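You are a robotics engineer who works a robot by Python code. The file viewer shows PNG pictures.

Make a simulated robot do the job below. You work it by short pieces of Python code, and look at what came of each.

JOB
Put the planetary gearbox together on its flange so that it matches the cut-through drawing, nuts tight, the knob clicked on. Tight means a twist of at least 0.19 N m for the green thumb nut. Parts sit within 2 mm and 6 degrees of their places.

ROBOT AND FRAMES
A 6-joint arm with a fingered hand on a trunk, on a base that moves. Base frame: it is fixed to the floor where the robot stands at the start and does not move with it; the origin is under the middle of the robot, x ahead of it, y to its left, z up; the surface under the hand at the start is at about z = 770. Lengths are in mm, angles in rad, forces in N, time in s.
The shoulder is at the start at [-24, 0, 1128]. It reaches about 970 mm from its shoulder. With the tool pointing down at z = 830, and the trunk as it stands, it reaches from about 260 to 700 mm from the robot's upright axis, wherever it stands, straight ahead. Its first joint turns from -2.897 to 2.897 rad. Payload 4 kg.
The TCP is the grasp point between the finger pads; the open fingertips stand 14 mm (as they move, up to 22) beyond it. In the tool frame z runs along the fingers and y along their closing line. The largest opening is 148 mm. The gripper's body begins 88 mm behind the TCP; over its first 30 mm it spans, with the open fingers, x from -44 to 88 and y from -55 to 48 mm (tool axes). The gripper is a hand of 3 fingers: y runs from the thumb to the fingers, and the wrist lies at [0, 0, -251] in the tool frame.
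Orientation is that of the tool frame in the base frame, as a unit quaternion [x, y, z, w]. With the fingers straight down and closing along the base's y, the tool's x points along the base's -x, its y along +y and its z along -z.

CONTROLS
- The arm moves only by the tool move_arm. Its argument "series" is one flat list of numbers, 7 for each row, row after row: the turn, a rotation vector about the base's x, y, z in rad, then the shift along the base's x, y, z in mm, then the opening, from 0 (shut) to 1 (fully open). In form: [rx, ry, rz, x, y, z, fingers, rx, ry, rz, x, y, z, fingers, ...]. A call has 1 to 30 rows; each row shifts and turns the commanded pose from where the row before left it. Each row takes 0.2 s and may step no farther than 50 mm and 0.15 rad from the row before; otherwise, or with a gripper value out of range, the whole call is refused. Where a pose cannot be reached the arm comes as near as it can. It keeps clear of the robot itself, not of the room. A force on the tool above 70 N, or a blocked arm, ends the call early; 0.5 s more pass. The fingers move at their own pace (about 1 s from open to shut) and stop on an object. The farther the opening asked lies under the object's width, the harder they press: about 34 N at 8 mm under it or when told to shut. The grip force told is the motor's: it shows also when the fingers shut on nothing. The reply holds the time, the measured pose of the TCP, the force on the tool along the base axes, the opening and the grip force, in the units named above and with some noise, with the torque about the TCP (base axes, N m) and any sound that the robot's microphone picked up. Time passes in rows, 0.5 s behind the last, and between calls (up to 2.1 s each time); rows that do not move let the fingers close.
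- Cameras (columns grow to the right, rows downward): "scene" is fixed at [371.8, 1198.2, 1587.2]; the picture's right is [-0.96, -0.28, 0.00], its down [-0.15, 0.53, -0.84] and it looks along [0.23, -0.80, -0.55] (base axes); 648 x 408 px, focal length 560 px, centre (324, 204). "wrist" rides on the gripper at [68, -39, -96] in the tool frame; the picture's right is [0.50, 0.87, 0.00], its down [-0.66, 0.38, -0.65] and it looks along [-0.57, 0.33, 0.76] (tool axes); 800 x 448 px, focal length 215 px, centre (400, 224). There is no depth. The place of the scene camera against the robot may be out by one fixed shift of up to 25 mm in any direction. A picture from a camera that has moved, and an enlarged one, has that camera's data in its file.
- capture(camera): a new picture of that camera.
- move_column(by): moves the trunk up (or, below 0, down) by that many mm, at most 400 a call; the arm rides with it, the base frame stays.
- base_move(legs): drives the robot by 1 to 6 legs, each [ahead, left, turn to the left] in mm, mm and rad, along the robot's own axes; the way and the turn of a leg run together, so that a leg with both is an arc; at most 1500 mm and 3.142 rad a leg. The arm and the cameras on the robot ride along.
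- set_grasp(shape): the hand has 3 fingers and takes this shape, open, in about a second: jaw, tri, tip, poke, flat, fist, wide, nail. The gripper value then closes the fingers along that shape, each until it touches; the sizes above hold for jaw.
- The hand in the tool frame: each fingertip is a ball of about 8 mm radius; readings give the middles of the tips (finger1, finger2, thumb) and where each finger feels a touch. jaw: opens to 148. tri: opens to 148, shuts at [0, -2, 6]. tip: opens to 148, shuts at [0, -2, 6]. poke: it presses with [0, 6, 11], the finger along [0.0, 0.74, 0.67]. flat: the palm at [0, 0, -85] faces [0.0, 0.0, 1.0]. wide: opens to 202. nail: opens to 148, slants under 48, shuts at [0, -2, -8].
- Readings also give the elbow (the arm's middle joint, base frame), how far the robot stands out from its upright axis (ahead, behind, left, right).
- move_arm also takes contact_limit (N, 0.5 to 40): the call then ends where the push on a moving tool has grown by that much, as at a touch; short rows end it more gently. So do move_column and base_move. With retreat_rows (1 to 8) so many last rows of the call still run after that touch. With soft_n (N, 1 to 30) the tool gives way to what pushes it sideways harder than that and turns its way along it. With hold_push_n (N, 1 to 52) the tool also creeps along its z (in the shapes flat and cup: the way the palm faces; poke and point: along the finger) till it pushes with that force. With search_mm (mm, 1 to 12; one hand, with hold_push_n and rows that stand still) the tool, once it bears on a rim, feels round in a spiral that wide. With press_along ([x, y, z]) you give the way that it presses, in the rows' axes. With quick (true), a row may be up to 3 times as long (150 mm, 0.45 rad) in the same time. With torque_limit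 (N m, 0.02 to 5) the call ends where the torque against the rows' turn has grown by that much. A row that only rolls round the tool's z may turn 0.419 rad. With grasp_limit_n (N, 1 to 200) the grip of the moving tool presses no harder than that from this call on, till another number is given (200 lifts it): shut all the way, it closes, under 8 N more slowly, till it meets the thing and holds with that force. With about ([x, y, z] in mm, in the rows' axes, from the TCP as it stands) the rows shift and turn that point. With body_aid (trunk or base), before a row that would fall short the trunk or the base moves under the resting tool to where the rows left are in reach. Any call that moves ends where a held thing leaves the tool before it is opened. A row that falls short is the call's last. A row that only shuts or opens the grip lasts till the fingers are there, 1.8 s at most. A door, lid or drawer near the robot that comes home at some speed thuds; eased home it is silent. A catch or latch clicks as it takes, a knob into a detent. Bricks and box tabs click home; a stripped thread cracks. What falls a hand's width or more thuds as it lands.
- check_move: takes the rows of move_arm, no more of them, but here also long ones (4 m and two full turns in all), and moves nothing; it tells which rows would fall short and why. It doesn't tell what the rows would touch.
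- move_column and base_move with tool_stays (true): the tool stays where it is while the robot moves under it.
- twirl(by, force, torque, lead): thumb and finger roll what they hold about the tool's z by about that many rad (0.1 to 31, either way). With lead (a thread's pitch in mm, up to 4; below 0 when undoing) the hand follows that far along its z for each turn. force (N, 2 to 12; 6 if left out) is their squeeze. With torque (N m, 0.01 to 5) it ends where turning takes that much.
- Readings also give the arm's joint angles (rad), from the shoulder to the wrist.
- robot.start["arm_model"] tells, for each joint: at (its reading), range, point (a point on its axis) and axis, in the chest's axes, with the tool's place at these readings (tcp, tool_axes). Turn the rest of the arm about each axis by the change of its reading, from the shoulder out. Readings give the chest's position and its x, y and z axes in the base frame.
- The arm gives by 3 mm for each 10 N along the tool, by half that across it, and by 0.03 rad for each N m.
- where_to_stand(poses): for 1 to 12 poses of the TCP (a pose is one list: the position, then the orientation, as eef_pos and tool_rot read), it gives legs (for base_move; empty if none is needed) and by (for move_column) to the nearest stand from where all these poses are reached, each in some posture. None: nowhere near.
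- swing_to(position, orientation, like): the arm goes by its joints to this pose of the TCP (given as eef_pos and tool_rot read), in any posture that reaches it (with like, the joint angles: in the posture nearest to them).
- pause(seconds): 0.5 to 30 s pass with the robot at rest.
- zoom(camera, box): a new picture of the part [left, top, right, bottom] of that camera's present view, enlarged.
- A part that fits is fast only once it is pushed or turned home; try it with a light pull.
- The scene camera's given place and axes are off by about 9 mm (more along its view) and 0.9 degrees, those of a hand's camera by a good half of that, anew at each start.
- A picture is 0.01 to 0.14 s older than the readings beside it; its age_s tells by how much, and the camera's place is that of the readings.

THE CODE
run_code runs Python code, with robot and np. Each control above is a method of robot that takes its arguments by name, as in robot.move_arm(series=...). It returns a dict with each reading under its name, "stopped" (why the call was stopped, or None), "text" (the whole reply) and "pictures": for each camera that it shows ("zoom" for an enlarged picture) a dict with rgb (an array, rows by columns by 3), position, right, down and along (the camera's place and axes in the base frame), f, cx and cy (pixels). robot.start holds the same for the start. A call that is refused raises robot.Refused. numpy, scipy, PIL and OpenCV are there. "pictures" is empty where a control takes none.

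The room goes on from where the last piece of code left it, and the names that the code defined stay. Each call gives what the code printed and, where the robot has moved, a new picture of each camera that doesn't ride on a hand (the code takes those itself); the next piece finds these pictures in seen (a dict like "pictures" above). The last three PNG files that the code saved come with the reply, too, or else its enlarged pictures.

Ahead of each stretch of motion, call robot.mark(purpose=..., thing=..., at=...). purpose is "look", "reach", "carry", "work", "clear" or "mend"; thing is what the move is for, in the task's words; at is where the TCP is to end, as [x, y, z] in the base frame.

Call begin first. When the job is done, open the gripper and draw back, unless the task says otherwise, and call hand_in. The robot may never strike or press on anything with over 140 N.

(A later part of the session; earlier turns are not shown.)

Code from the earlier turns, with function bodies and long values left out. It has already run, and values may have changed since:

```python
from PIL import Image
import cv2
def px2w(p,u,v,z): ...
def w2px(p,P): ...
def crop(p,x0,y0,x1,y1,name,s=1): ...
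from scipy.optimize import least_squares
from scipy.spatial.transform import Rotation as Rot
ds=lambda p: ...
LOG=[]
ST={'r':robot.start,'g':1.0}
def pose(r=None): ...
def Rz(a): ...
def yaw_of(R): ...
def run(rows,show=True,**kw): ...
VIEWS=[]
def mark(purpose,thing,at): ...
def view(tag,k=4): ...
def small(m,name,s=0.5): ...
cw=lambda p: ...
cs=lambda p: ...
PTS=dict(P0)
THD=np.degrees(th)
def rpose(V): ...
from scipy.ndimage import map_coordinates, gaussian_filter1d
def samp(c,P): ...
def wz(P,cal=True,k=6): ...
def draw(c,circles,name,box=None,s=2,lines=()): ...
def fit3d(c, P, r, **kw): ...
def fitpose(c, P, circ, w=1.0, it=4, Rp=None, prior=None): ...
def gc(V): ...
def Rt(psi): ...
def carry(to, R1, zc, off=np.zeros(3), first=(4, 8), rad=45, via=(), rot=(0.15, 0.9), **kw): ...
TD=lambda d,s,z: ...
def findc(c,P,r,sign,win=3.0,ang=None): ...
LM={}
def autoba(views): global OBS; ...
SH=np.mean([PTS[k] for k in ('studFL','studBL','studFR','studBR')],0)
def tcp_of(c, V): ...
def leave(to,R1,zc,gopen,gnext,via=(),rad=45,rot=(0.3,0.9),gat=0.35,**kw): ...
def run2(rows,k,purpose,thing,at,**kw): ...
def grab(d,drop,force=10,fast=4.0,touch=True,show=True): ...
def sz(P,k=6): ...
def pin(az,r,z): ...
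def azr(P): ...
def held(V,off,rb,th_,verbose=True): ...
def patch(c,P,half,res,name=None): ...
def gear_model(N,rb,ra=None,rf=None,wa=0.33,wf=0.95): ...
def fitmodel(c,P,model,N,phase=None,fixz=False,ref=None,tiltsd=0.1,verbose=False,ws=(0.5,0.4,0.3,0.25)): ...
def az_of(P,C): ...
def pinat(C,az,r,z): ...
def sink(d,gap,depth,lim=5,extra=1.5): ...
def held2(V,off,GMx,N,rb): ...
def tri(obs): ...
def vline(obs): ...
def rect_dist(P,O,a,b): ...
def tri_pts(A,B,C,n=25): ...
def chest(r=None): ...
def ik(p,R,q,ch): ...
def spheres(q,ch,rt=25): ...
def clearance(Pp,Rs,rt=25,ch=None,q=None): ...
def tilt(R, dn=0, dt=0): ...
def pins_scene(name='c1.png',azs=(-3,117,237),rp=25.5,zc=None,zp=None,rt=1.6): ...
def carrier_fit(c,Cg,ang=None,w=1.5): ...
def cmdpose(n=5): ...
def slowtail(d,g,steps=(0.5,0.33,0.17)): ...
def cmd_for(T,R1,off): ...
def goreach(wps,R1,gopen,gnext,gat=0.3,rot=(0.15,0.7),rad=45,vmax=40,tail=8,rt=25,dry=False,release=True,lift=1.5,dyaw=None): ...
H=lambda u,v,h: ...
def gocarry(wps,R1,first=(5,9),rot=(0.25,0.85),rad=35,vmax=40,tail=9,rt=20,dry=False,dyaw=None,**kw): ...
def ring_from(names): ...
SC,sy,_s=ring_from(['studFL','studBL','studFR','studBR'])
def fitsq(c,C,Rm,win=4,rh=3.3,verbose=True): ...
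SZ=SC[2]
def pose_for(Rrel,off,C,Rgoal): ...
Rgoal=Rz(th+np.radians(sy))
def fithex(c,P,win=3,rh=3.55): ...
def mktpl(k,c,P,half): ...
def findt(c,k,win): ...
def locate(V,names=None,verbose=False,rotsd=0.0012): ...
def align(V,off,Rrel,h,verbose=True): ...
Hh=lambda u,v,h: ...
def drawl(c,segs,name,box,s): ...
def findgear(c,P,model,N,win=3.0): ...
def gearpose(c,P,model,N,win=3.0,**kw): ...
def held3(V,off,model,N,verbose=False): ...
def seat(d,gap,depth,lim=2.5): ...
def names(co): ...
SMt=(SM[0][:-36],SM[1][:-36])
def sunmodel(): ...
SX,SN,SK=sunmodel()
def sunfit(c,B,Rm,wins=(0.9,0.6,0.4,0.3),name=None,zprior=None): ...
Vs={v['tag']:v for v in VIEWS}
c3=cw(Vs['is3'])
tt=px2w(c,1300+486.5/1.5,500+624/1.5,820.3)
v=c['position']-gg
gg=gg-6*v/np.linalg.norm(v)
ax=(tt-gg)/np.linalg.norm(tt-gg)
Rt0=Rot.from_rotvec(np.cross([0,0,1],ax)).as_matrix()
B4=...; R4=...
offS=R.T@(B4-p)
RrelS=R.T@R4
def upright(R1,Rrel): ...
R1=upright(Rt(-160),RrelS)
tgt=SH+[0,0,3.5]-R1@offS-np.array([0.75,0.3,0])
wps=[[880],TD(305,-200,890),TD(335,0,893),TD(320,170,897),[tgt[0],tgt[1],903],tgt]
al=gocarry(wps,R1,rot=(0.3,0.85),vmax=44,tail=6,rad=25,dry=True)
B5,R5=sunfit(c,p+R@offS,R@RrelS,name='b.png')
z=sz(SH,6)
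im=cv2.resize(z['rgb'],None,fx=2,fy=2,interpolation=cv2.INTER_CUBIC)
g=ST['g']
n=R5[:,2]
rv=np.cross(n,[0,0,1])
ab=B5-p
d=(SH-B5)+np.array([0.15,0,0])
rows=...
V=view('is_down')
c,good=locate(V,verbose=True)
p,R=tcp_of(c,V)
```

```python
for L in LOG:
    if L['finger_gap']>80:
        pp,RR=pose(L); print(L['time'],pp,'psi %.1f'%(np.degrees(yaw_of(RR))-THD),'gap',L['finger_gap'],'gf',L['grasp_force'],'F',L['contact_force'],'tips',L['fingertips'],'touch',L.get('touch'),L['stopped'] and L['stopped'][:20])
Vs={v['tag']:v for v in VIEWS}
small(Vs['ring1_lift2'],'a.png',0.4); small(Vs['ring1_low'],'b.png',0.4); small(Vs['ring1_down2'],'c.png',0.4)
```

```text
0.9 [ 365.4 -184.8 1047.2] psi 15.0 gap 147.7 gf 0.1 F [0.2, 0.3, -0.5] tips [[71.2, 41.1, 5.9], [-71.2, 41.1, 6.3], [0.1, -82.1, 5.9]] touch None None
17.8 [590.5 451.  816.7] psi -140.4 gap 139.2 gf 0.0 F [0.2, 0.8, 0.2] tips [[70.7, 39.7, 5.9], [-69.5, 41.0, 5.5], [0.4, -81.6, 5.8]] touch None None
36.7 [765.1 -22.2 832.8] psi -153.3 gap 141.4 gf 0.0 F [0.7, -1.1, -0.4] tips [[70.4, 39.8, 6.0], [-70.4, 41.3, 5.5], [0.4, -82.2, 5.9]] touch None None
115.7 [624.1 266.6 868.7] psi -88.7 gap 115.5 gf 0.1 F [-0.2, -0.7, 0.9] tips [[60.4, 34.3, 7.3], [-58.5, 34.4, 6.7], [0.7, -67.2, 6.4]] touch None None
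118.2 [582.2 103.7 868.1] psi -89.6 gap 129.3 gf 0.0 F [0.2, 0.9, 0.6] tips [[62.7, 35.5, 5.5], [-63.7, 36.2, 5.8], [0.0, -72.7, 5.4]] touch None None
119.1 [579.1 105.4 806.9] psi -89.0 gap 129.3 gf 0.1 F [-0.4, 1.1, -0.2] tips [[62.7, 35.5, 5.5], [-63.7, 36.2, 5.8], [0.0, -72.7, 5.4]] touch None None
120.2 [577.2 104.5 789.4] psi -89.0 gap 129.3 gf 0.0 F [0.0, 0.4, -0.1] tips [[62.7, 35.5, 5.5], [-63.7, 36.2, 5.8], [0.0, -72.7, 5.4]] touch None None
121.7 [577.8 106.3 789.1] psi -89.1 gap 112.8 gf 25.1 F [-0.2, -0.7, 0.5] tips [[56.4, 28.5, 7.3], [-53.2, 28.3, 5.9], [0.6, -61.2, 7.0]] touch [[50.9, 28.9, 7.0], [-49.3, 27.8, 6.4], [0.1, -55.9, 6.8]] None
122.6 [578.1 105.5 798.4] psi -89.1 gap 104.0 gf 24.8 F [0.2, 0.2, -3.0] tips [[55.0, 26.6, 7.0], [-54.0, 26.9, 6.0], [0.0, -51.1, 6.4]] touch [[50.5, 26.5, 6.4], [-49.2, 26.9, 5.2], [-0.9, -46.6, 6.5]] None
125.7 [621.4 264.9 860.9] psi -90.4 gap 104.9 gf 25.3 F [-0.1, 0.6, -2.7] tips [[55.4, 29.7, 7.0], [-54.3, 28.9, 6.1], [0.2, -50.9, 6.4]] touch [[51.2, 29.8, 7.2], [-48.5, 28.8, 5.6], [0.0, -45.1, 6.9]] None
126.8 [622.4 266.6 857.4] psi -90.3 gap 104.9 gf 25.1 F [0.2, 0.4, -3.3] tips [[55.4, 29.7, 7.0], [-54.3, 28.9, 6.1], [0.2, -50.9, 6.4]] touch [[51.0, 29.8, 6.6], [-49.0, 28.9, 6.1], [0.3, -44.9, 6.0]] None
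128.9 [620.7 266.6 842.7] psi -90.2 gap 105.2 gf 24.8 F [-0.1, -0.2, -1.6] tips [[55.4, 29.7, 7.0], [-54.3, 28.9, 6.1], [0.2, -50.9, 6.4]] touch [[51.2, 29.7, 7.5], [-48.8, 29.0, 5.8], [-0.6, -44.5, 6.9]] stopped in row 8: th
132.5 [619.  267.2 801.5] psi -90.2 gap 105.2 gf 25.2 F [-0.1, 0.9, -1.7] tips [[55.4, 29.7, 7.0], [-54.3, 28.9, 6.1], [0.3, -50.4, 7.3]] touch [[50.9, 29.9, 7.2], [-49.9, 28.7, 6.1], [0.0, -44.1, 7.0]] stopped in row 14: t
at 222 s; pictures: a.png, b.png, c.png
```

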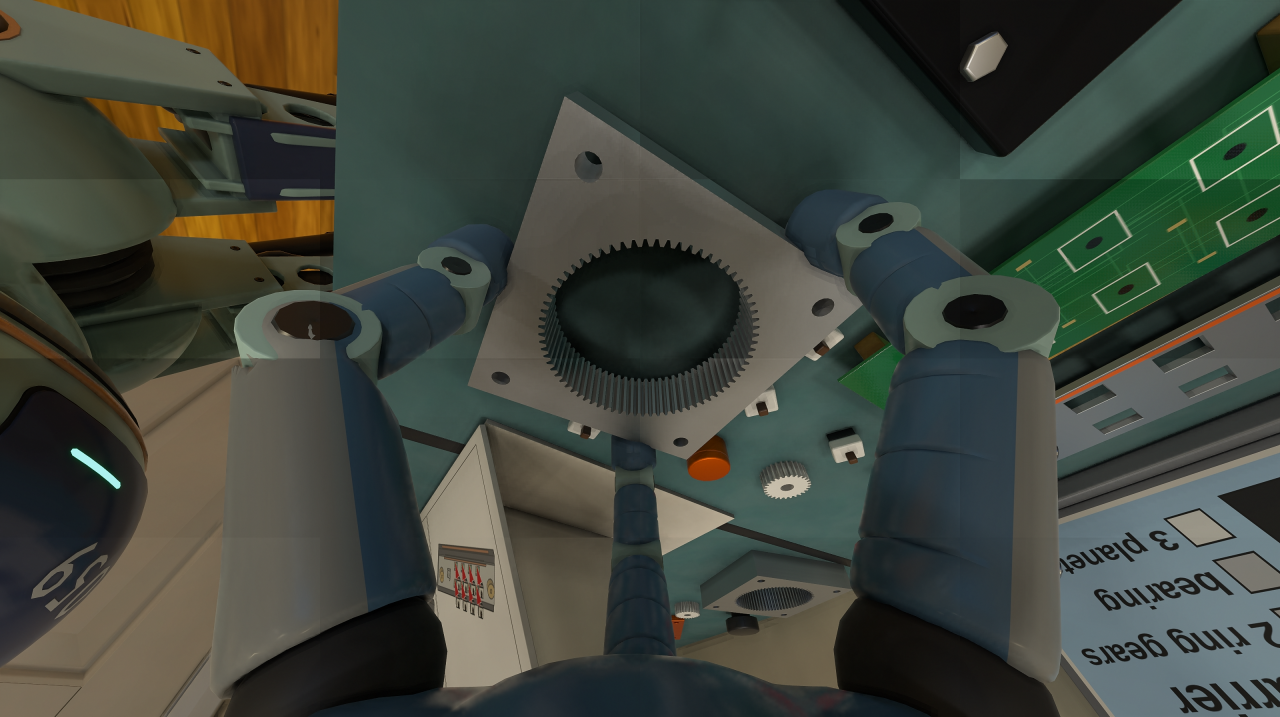

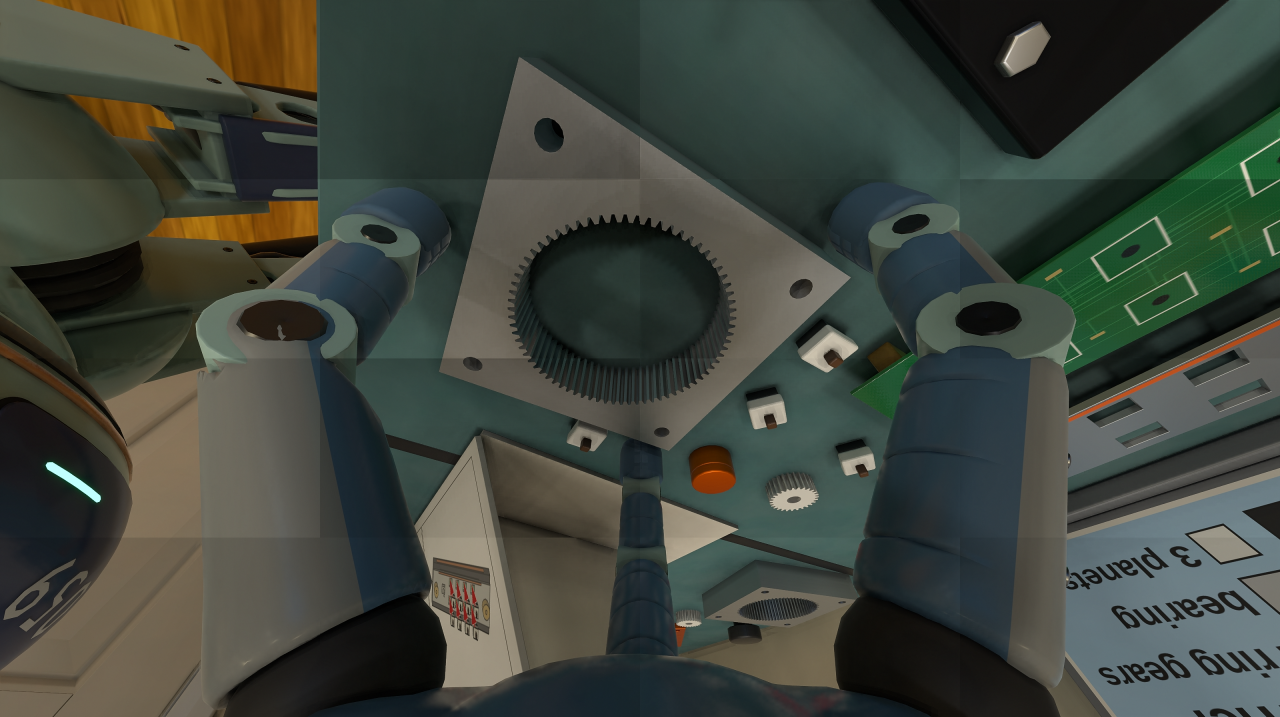

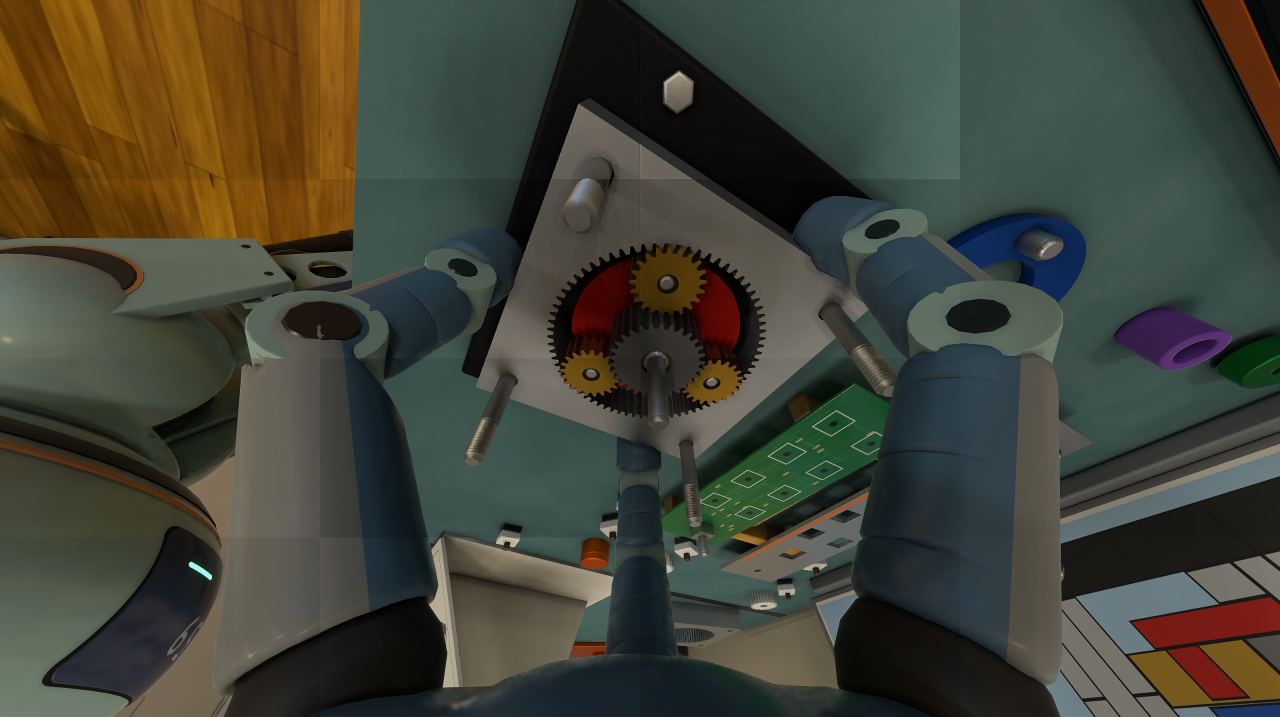

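```python
for k in ('r2a','r2b','r2c','r2d'): LM.pop(k,None)
cc=cw(Vs['w3']); KN=px2w(cc,967*2,171*2,792.5); print('knob',ds(KN), ds(px2w(cw(Vs['w3g']),1014*2,152*2,792.5)))
C2,y2,rr=ring_from(['r2a','r2b','r2c','r2d']); print(C2,ds(C2),y2,rr)
R1=Rt(y2-180)
tgt=C2-R1@np.array([1.2,3,0]); tgt[2]=812
wps=[[897],TD(315,165,893),np.r_[tgt[:2],865],tgt]
al=goreach(wps,R1,24,132,gat=0.15,rot=(0.2,0.8),rad=30,rt=74,vmax=42,dry=True)
print(robot.check_move(series=[float(x) for x in np.array(al).ravel()])['text'][:300])
```

```text
knob (419.6, -56.3) (420.7, -53.8)
[ 785.09 -163.69  791.31] (365.3, 47.2) 9.978872784427933 [56.47 56.35 56.56 56.52]
{'card': (50.8, 'finger', 8), 'gusset': (50.9, 'finger', 12), 'wall': (37.1, 'camera', 15), 'board': (38.7, 'camera', 12)} ikerr 0.0 q min [-0.98  0.52  0.    1.59 -0.25  0.54  1.47] max [-0.07  0.8   0.    1.92 -0.02  0.7   2.4 ]
20 [(96.0, 423.2, 854), (96.0, 423.2, 866), (102.0, 416.1, 891), (126.7, 387.0, 896), (152.2, 357.0, 896), (177.7, 326.9, 896), (203.1, 296.9, 895), (228.6, 266.9, 895), (254.1, 236.8, 894), (279.5, 206.8, 894), (304.6, 176.4, 893), (324.3, 142.8, 888), (339.3, 107.5, 879), (354.3, 72.1, 870), (363.0, 51.4, 847), (363.6, 50.0, 827), (363.6, 50.0, 820)]
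every row is in reach
fingertips at the last pose, as now bent (base frame): [[794.0, -167.0, 807.0], [773.0, -165.0, 807.0], [785.0, -151.0, 807.0]]
at 222 s; pictures: scene
```

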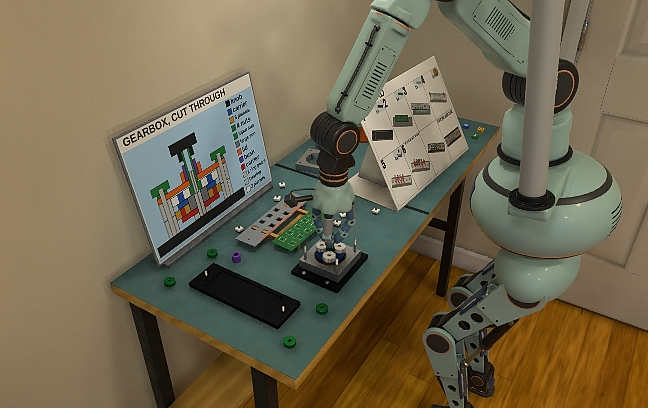

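```python
mark('reach','ring gear 2',tgt)
r=run(al)
V=view('r2_pre'); small(V,'a.png',0.5)
c=cw(V); p,R=rpose(V)
Cr,Rr=fitsq(c,C2,Rz(np.radians(THD+y2))); print(R.T@(Cr-p), np.degrees(yaw_of(R))-THD)
z=sz(SH,6); im=cv2.resize(z['rgb'],None,fx=2,fy=2,interpolation=cv2.INTER_CUBIC)
for P_ in (SH+[0,0,861.7-836.5],):
    u=w2px(z,P_)*2; cv2.circle(im,(int(u[0]),int(u[1])),3,(255,0,255),-1)
Image.fromarray(im).save('c.png')
```

```text
t 226.9 pos [ 783.1 -161.2  810.3] yaw 175.0 tilt(-0.10,0.23) F [-0.4, -0.6, 0.6] T [0.01, 0.03, 0.01] gap 129.9 gf 0.0 stopped: None
    {"joints allow a turn about the tool's z of": [1.396, -4.363]}
square [ 784.24 -163.12  791.25] yaw 10.09 tilt [-0.01  0.12] n 4 rms 0.03
[ 1.84  2.98 21.22] 190.08328913541357
at 227 s; pictures: scene, a.png, c.png
```

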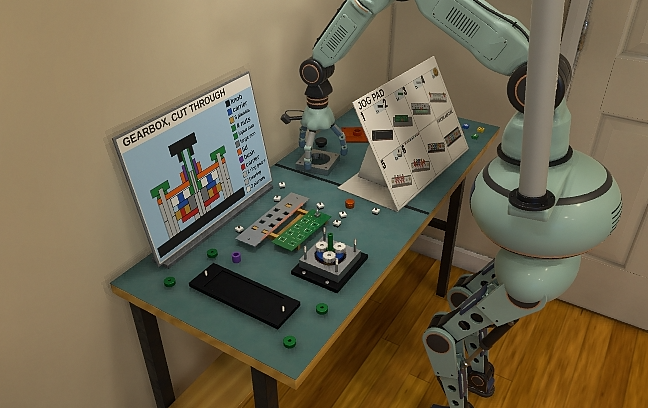

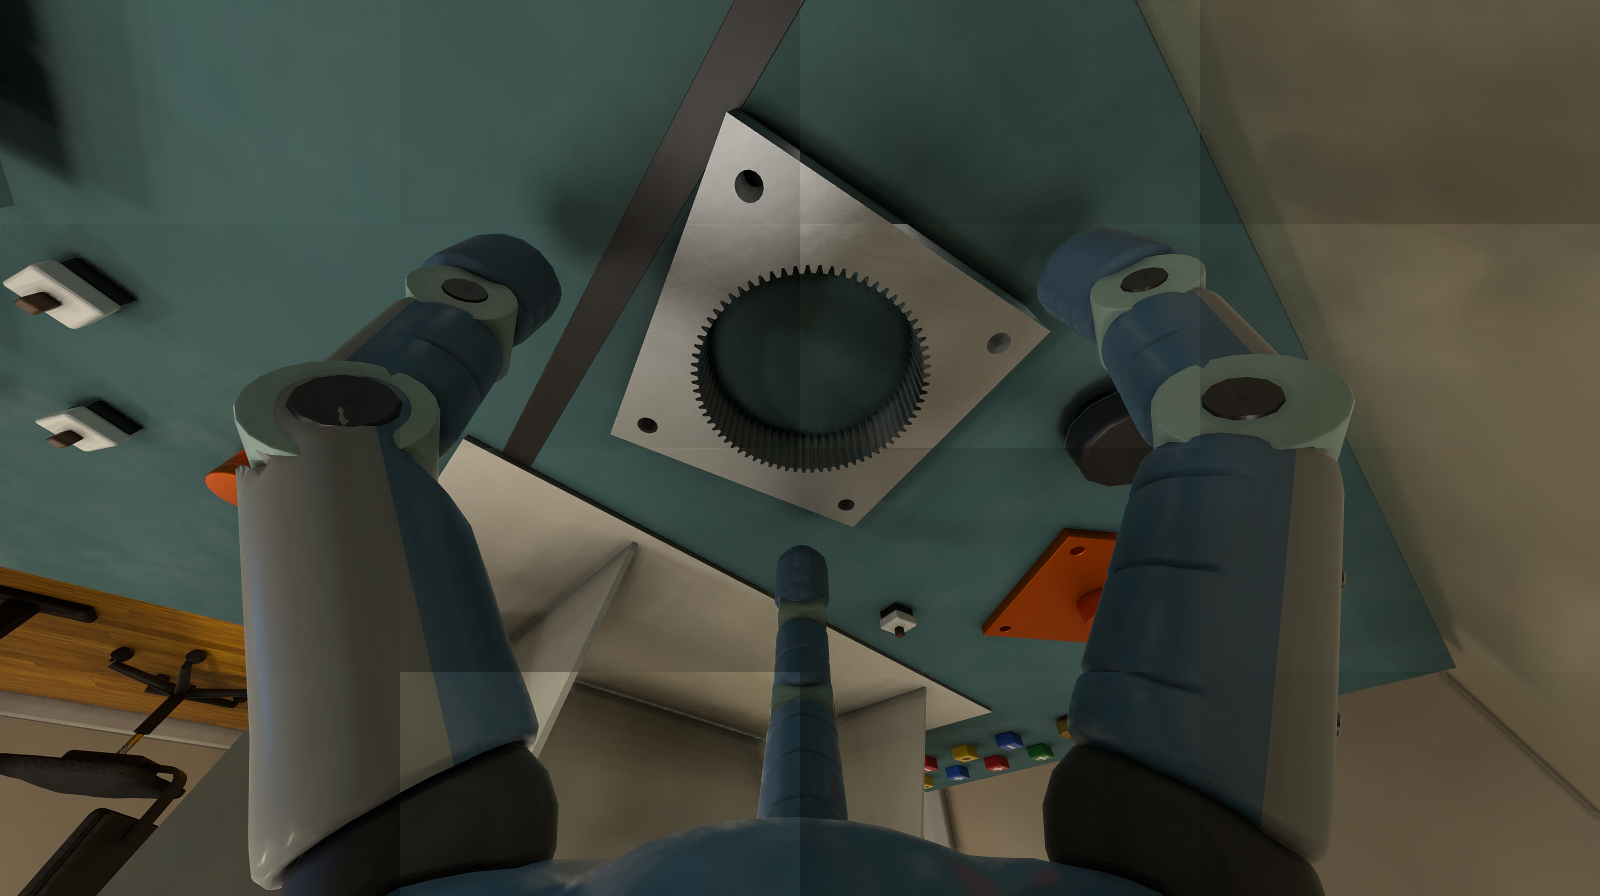

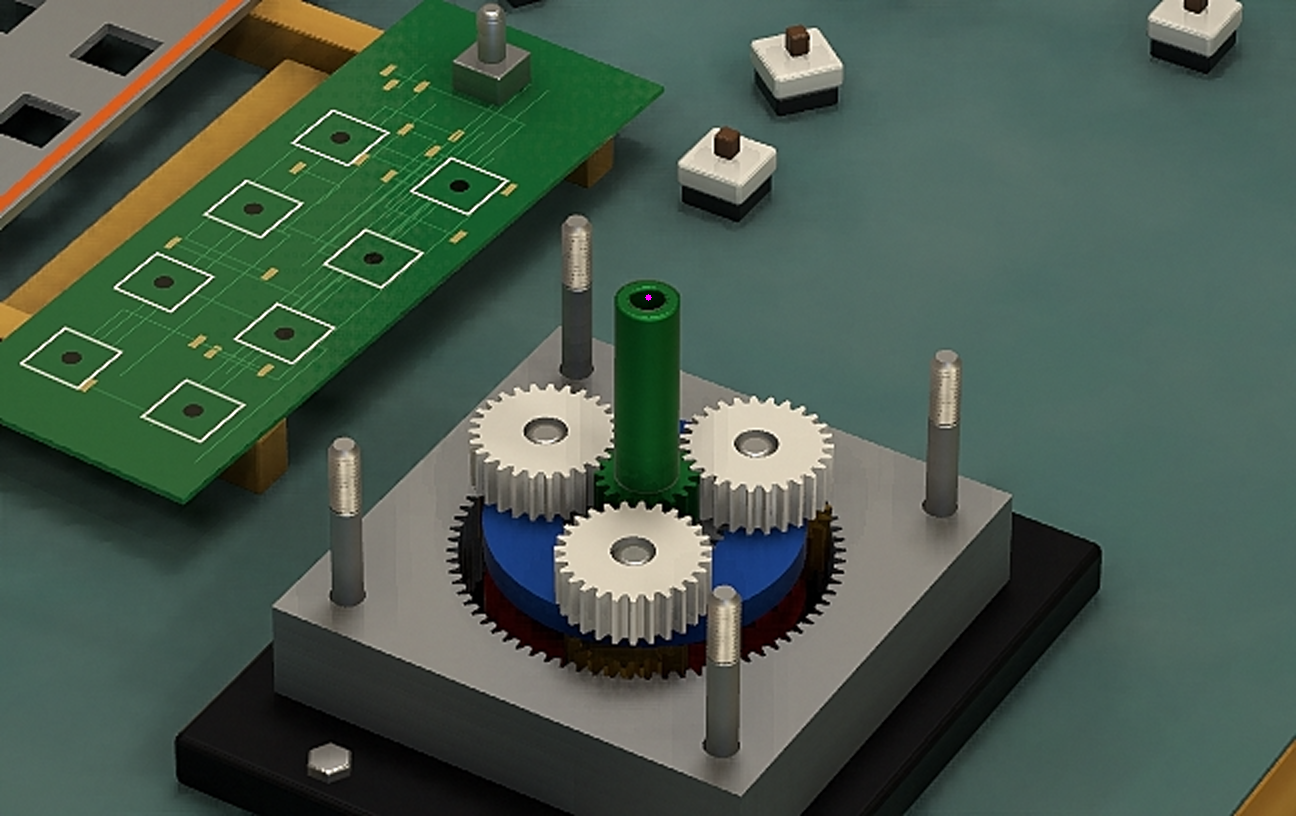

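```python
g=ST['g']; d=R@np.array([0.5,0,0]); 
mark('reach','ring gear 2',[783.6,-161.2,788.8])
r=run(slowtail([d[0],d[1],-22.6],g,(0.3,0.35,0.23,0.12)))
r=run([[0,0,0,0,0,0,0]],grasp_limit_n=25); print(r['fingertips'])
mark('carry','ring gear 2',[SH[0],SH[1],822])
r=run([[0,0,0,0,0,2,0],[0,0,0,0,0,4,0],[0,0,0,0,0,5,0]]); print(r['fingertips'])
V=view('r2_lift'); small(V,'a.png',0.5)
c=cw(V); p,R=rpose(V)
Cr,Rr=fitsq(c,p+R@[1.5,7,-1.2],Rz(np.radians(THD+y2)),win=6); off=R.T@(Cr-p); Rrel=R.T@Rr; print(off)
```

```text
t 228.1 pos [ 784.  -160.4  788.6] yaw 175.0 tilt(-0.10,0.23) F [-0.7, 0.2, -0.8] T [-0.03, 0.0, 0.01] gap 129.9 gf 0.2 stopped: None
    {"joints allow a turn about the tool's z of": [1.396, -4.363]}
t 230.4 pos [ 784.  -160.6  788.8] yaw 175.0 tilt(-0.10,0.23) F [-0.5, -1.3, 0.6] T [0.04, -0.01, -0.03] gap 103.5 gf 25.0 stopped: None
    {'mean force': [-0.15, -0.52, -0.09], 'touch': [[50.1, 28.0, 6.7], [-50.5, 28.0, 6.4], [0.2, -48.2, 5.2]], "joints allow a turn about the tool's z of": [1.396, -4.363]}
[[55.5, 27.5, 5.6], [-55.2, 28.5, 6.8], [-0.2, -53.7, 6.6]]
t 231.4 pos [ 784.3 -160.1  800.6] yaw 175.0 tilt(-0.10,0.23) F [-0.3, -0.3, -2.5] T [0.03, 0.0, 0.02] gap 103.3 gf 25.0 stopped: None
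    {'touch': [[50.3, 28.1, 6.1], [-49.9, 28.6, 6.0], [0.0, -49.3, 6.2]], "joints allow a turn about the tool's z of": [1.396, -4.363]}
[[55.5, 27.5, 5.6], [-55.2, 28.5, 6.8], [-0.2, -53.7, 6.6]]
square [ 785.26 -161.68  801.14] yaw 9.99 tilt [0.06 0.16] n 4 rms 0.03
[ 0.83  1.12 -0.58]
at 231 s; pictures: scene, a.png
```

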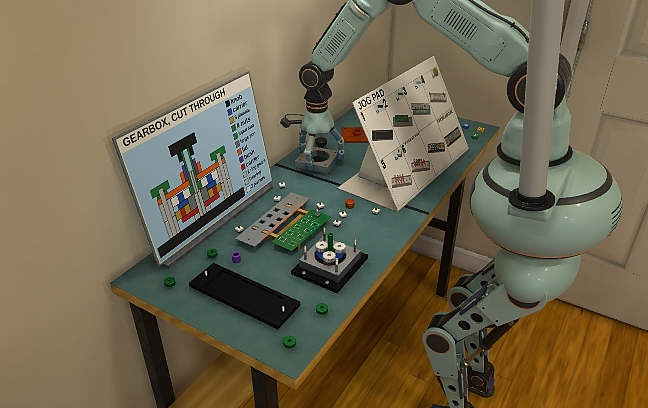

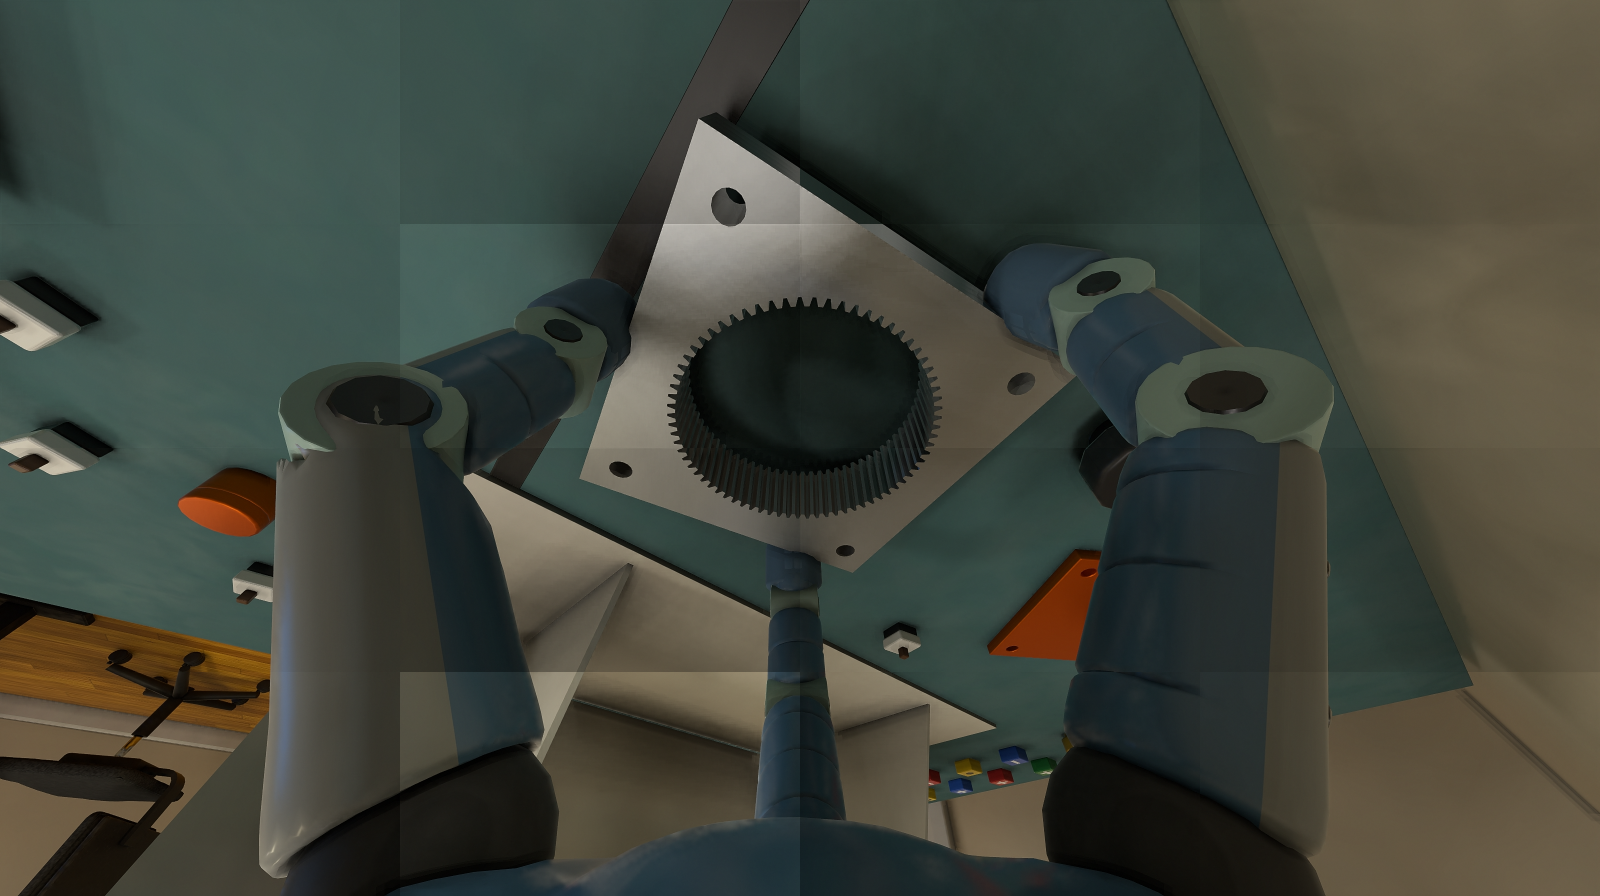

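```python
print(SC,SZ)
tgt,R1=pose_for(Rrel,off,[SC[0],SC[1],SZ+3+20.5],Rgoal); tgt=tgt-np.array([0.6,0.2,-0.8]); print(tgt,np.degrees(yaw_of(R1))-THD)
wps=[[870],TD(320,175,897),[tgt[0],tgt[1],900],tgt]
al=gocarry(wps,R1,first=(7,),rot=(0.25,0.85),vmax=38,tail=9,rad=22,rt=64,dry=True)
r=run(al)
V=view('r2_over'); small(V,'a.png',0.5)
c,off,Rrel,bot,rv,about=align(V,off,Rrel,20.5); print(cmdpose(5),tcp_of(c,V)[0])
```

```text
[625.88 267.37 838.13] 838.130156983713
[624.78 268.47 861.86] 179.7947527899004
{'card': (60.5, 'finger', 8), 'gusset': (63.1, 'finger', 4), 'wall': (37.0, 'camera', 2), 'board': (37.2, 'camera', 5)} ikerr 0.0 q min [-0.96  0.53  0.    1.59 -0.19  0.58  1.46] max [-0.07  0.81  0.    1.88 -0.01  0.72  2.68]
21 [(363.6, 50.4, 807), (363.6, 50.4, 819), (363.6, 50.4, 845), (357.6, 67.7, 874), (345.5, 102.2, 881), (333.4, 136.7, 889), (319.9, 170.8, 896), (297.3, 200.3, 897), (272.3, 228.1, 898), (247.3, 255.9, 898), (222.4, 283.7, 898), (197.4, 311.5, 899), (172.4, 339.2, 899), (147.4, 367.0, 899), (122.5, 394.8, 900), (101.9, 417.7, 895), (97.6, 422.4, 878), (97.6, 422.4, 871)]
t 235.8 pos [625.3 268.6 861. ] yaw 164.7 tilt(0.21,-0.14) F [0.9, 0.4, -3.6] T [0.0, 0.02, 0.0] gap 101.6 gf 24.7 stopped: None
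    {'touch': [[50.5, 29.2, 5.2], [-49.9, 28.0, 5.3], [-0.4, -47.1, 6.2]], "joints allow a turn about the tool's z of": [0.175, -5.585]}
r2_over 3 of 3 dv [ 0.16 -0.05  0.2   0.48 -0.   -0.65] rms 0.05 ['pcb4', 'pcb5', 'pcb7']
square [625.42 266.99 861.42] yaw -0.53 tilt [-0.22  0.25] n 4 rms 0.06
off [ 0.89  2.97 -0.49] to studs [ 0.38  0.47 -2.79] turn [0.25 0.22 0.25]
[624.96 268.41 861.5 ] [625.35 270.09 860.93]
at 236 s; pictures: scene, a.png
```

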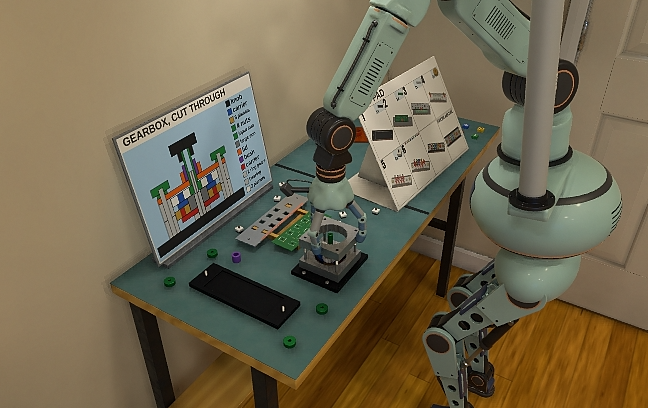

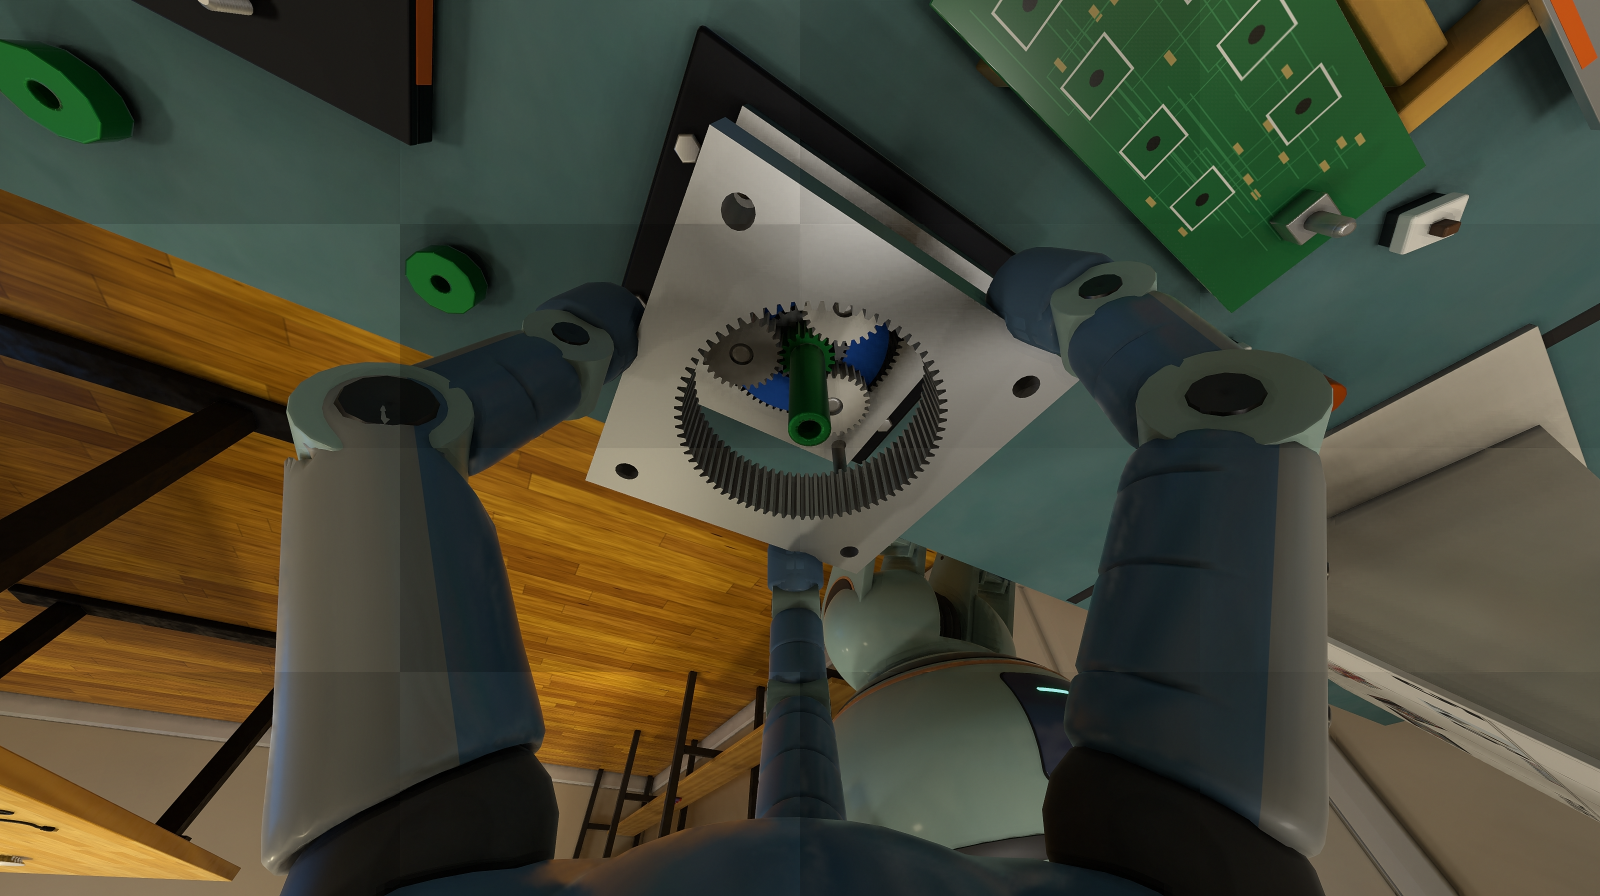

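```python
print(fitpose(c,[SH[0],SH[1],861.3],[(3.26,0,None),(6.0,-0.2,None)],w=1.0))
Bs,Rs_=sunfit(c,[SH[0],SH[1],811.3],Rz(np.radians(3.8)),wins=(1.2,0.8,0.5,0.3),name='b.png')
print(findc(c,[SH[0],SH[1],861.3],3.26,0,win=2))
u=w2px(c,PTS['studBL']); x0,y0=int(u[0]-90),int(u[1]-70)
o=cv2.resize(V['rgb'][y0:y0+160,x0:x0+160],None,fx=5,fy=5,interpolation=cv2.INTER_CUBIC); o=(255*(o/255.)**0.7).astype(np.uint8)
a=np.radians(np.arange(0,360,10)); E=np.stack([np.cos(a),np.sin(a),0*a],1)
for P_,r1,col in ((PTS['studBL'],LM['studBL'][0],(255,0,255)),(PTS['studBL']-[0,0,1],3.0,(0,255,0))):
    for q_ in (w2px(c,P_+r1*E)-[x0,y0])*5: cv2.circle(o,(int(q_[0]),int(q_[1])),1,col,-1)
Image.fromarray(o).save('a.png')
```

```text
(array([626.02, 267.35, 861.08]), array([0.76, 0.01]), 0.9)
sun bottom [625.62 267.25 810.67] tilt [0.1  0.03] {np.str_('bore'): (60, 0.18), np.str_('gb'): (14, 0.28), np.str_('junc'): (22, 0.61), np.str_('gt'): (82, 1.07), np.str_('rim'): (60, 0.35)}
(array([626.21, 267.42, 861.3 ]), 3.25, 0.9, 0.04)
at 236 s; pictures: b.png, a.png
```

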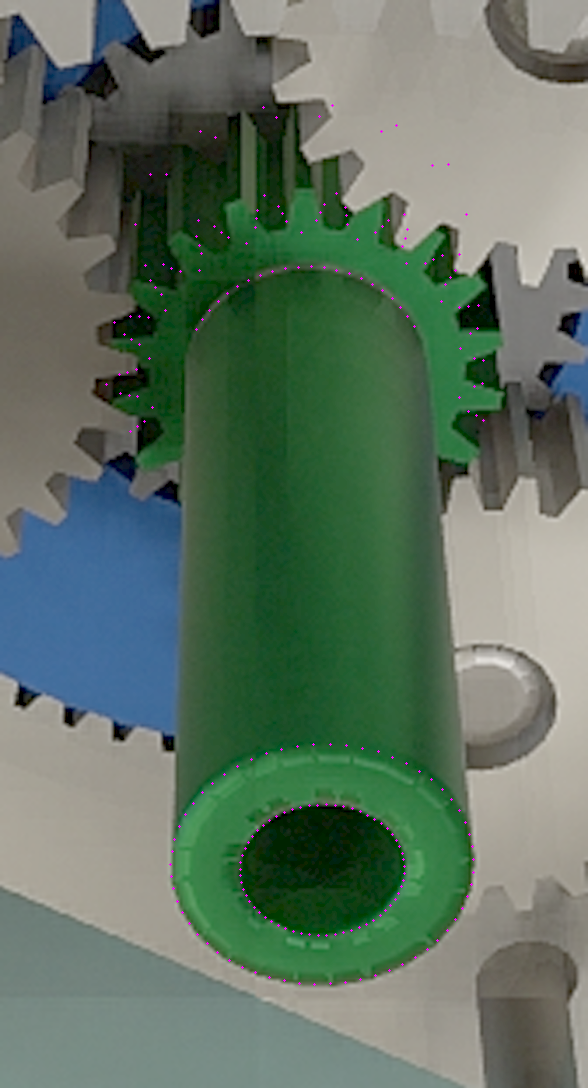

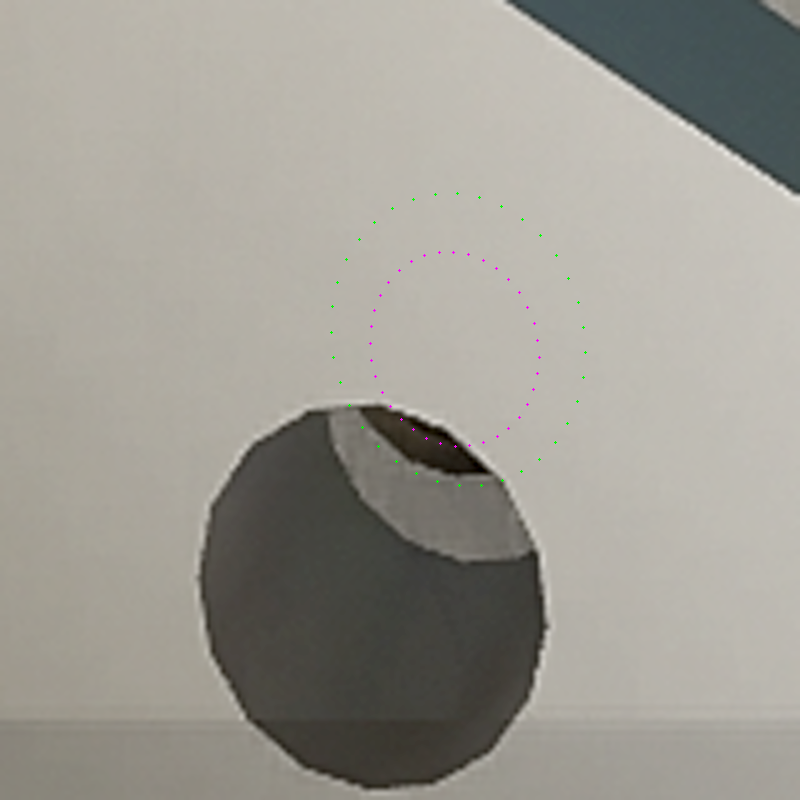

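```python
g=0; d=SC-bot+[0.08,-0.1,0]
rows=[list(rv)+[d[0],d[1],-1.3,g],[0,0,0,0,0,-1.2,g],[0,0,0,0,0,-1.5,g],[0,0,0,0,0,-2.5,g]]+[[0,0,0,0,0,-4,g]]*7+[[0,0,0,0,0,-2.5,g]]*2
print(np.array(rows)[:,5].sum())
mark('carry','ring gear 2',[625.6,269.5,822.5])
r=run(rows,contact_limit=4.0,about=[float(x) for x in about])
V=view('r2_down'); small(V,'a.png',0.5)
c,off,Rrel,bot,rv,about=align(V,off,Rrel,20.5); print(cmdpose(5),tcp_of(c,V)[0])
```

```text
-39.5
t 238.0 pos [627.1 269.4 843.5] yaw 164.8 tilt(-0.08,0.24) F [0.4, 1.1, -2.0] T [-0.03, 0.02, -0.01] gap 101.8 gf 25.5 stopped: stopped in row 9: the force on the tool changed by as much as was asked; the commanded pose now lies on the row's line, as far along as the tool got
    {'touch': [[50.2, 29.3, 6.2], [-50.3, 29.4, 5.9], [-0.1, -46.0, 5.3]], "joints allow a turn about the tool's z of": [0.349, -5.585], 'stopped in row 9': "the force on the tool changed by as much as was asked; the commanded pose now lies on the row's line, as far along as the tool got"}
r2_down 4 of 4 dv [ 0.17 -0.    0.69 -0.14  0.65 -0.67] rms 0.05 ['pcb4', 'pcb5', 'pcb7', 'studBL']
square [626.29 266.71 844.66] yaw -0.37 tilt [-0.03  0.03] n 4 rms 0.03
off [ 0.76  3.06 -0.59] to studs [-0.42  0.67 13.97] turn [0.03 0.03 0.09]
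[625.31 268.76 843.51] [626.36 269.86 844.09]
at 238 s; pictures: scene, a.png
```

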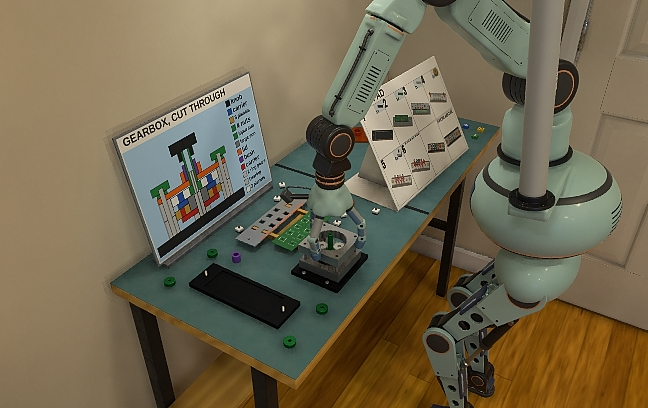

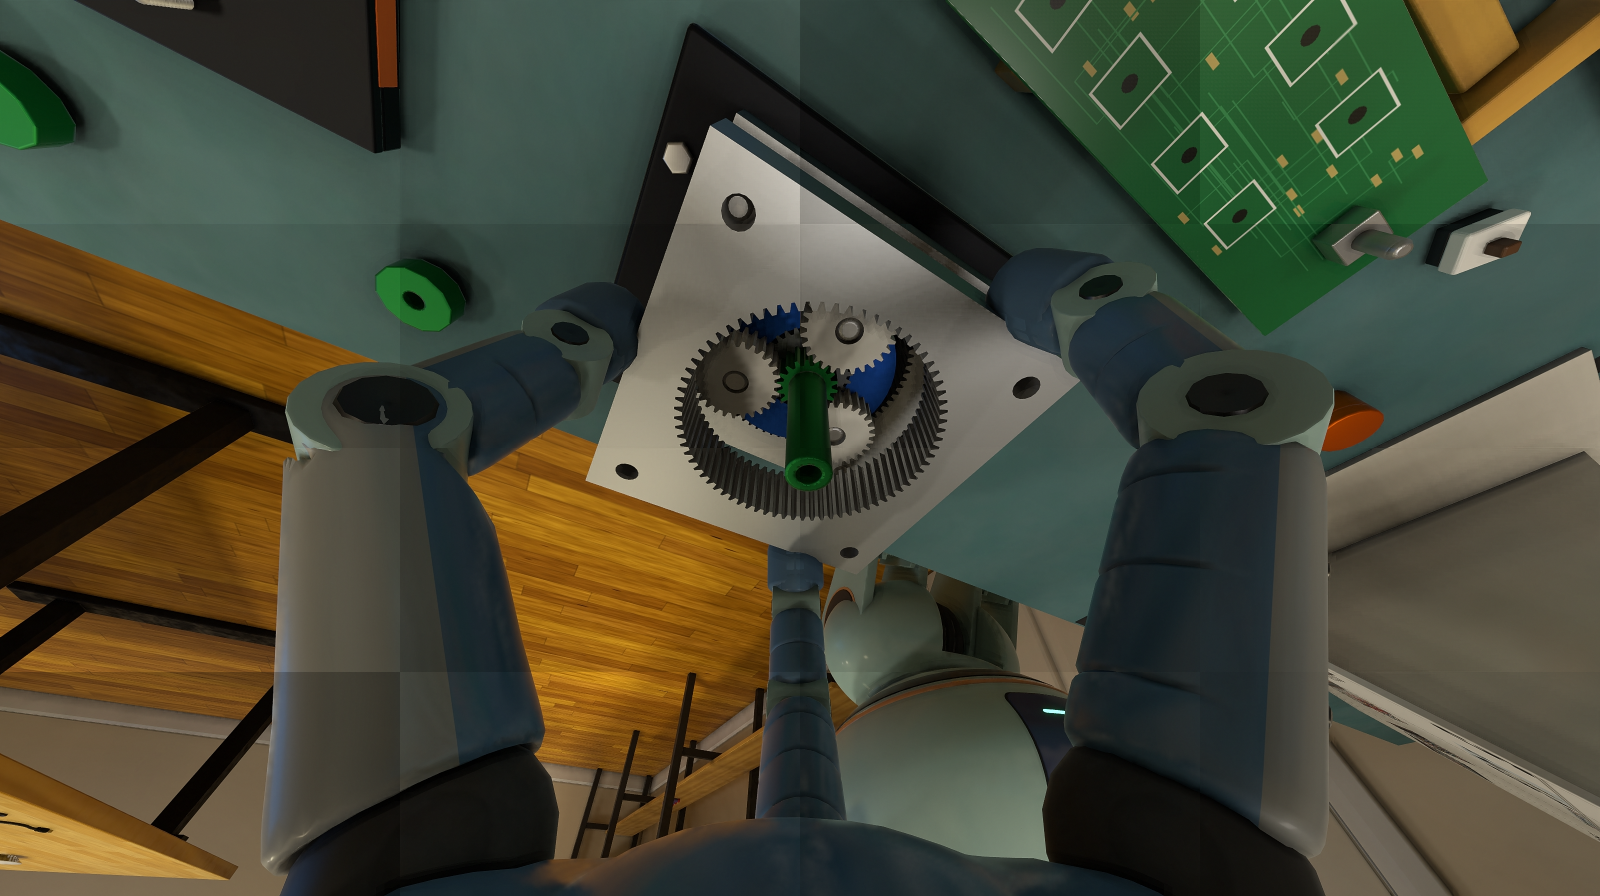

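```python
rows=[list(rv)+[-0.45,0.85,0.3,g],[0,0,0,0,0,-1.0,g],[0,0,0,0,0,-1.8,g]]+[[0,0,0,0,0,-3.2,g]]*5+[[0,0,0,0,0,-2,g]]*2
print(np.array(rows)[:,5].sum())
r=run(rows,contact_limit=5.0,about=[float(x) for x in about])
V=view('r2_down2'); small(V,'a.png',0.5)
c,off,Rrel,bot,rv,about=align(V,off,Rrel,20.5); print(cmdpose(5),tcp_of(c,V)[0])
```

```text
-22.5
t 239.4 pos [627.2 269.7 843.5] yaw 164.8 tilt(-0.07,0.36) F [0.1, 1.0, -1.6] T [0.01, 0.06, 0.0] gap 103.0 gf 25.0 stopped: stopped in row 5: the force on the tool changed by as much as was asked; the commanded pose now lies on the row's line, as far along as the tool got
    {'touch': [[50.2, 30.3, 6.2], [-49.6, 29.7, 5.3], [0.0, -46.8, 6.6]], "joints allow a turn about the tool's z of": [0.349, -5.585], 'stopped in row 5': "the force on the tool changed by as much as was asked; the commanded pose now lies on the row's line, as far along as the tool got"}
r2_down2 4 of 5 dv [ 0.17  0.03  0.6  -0.14  0.72 -0.65] rms 0.07 ['pcb4', 'pcb5', 'pcb7', 'studBL']
square [626.3  266.83 844.65] yaw -0.40 tilt [-0.02  0.07] n 4 rms 0.06
off [ 0.74  3.33 -0.58] to studs [-0.43  0.57 13.98] turn [0.07 0.02 0.12]
[624.84 269.19 842.95] [626.46 270.23 844.09]
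at 239 s; pictures: scene, a.png
```

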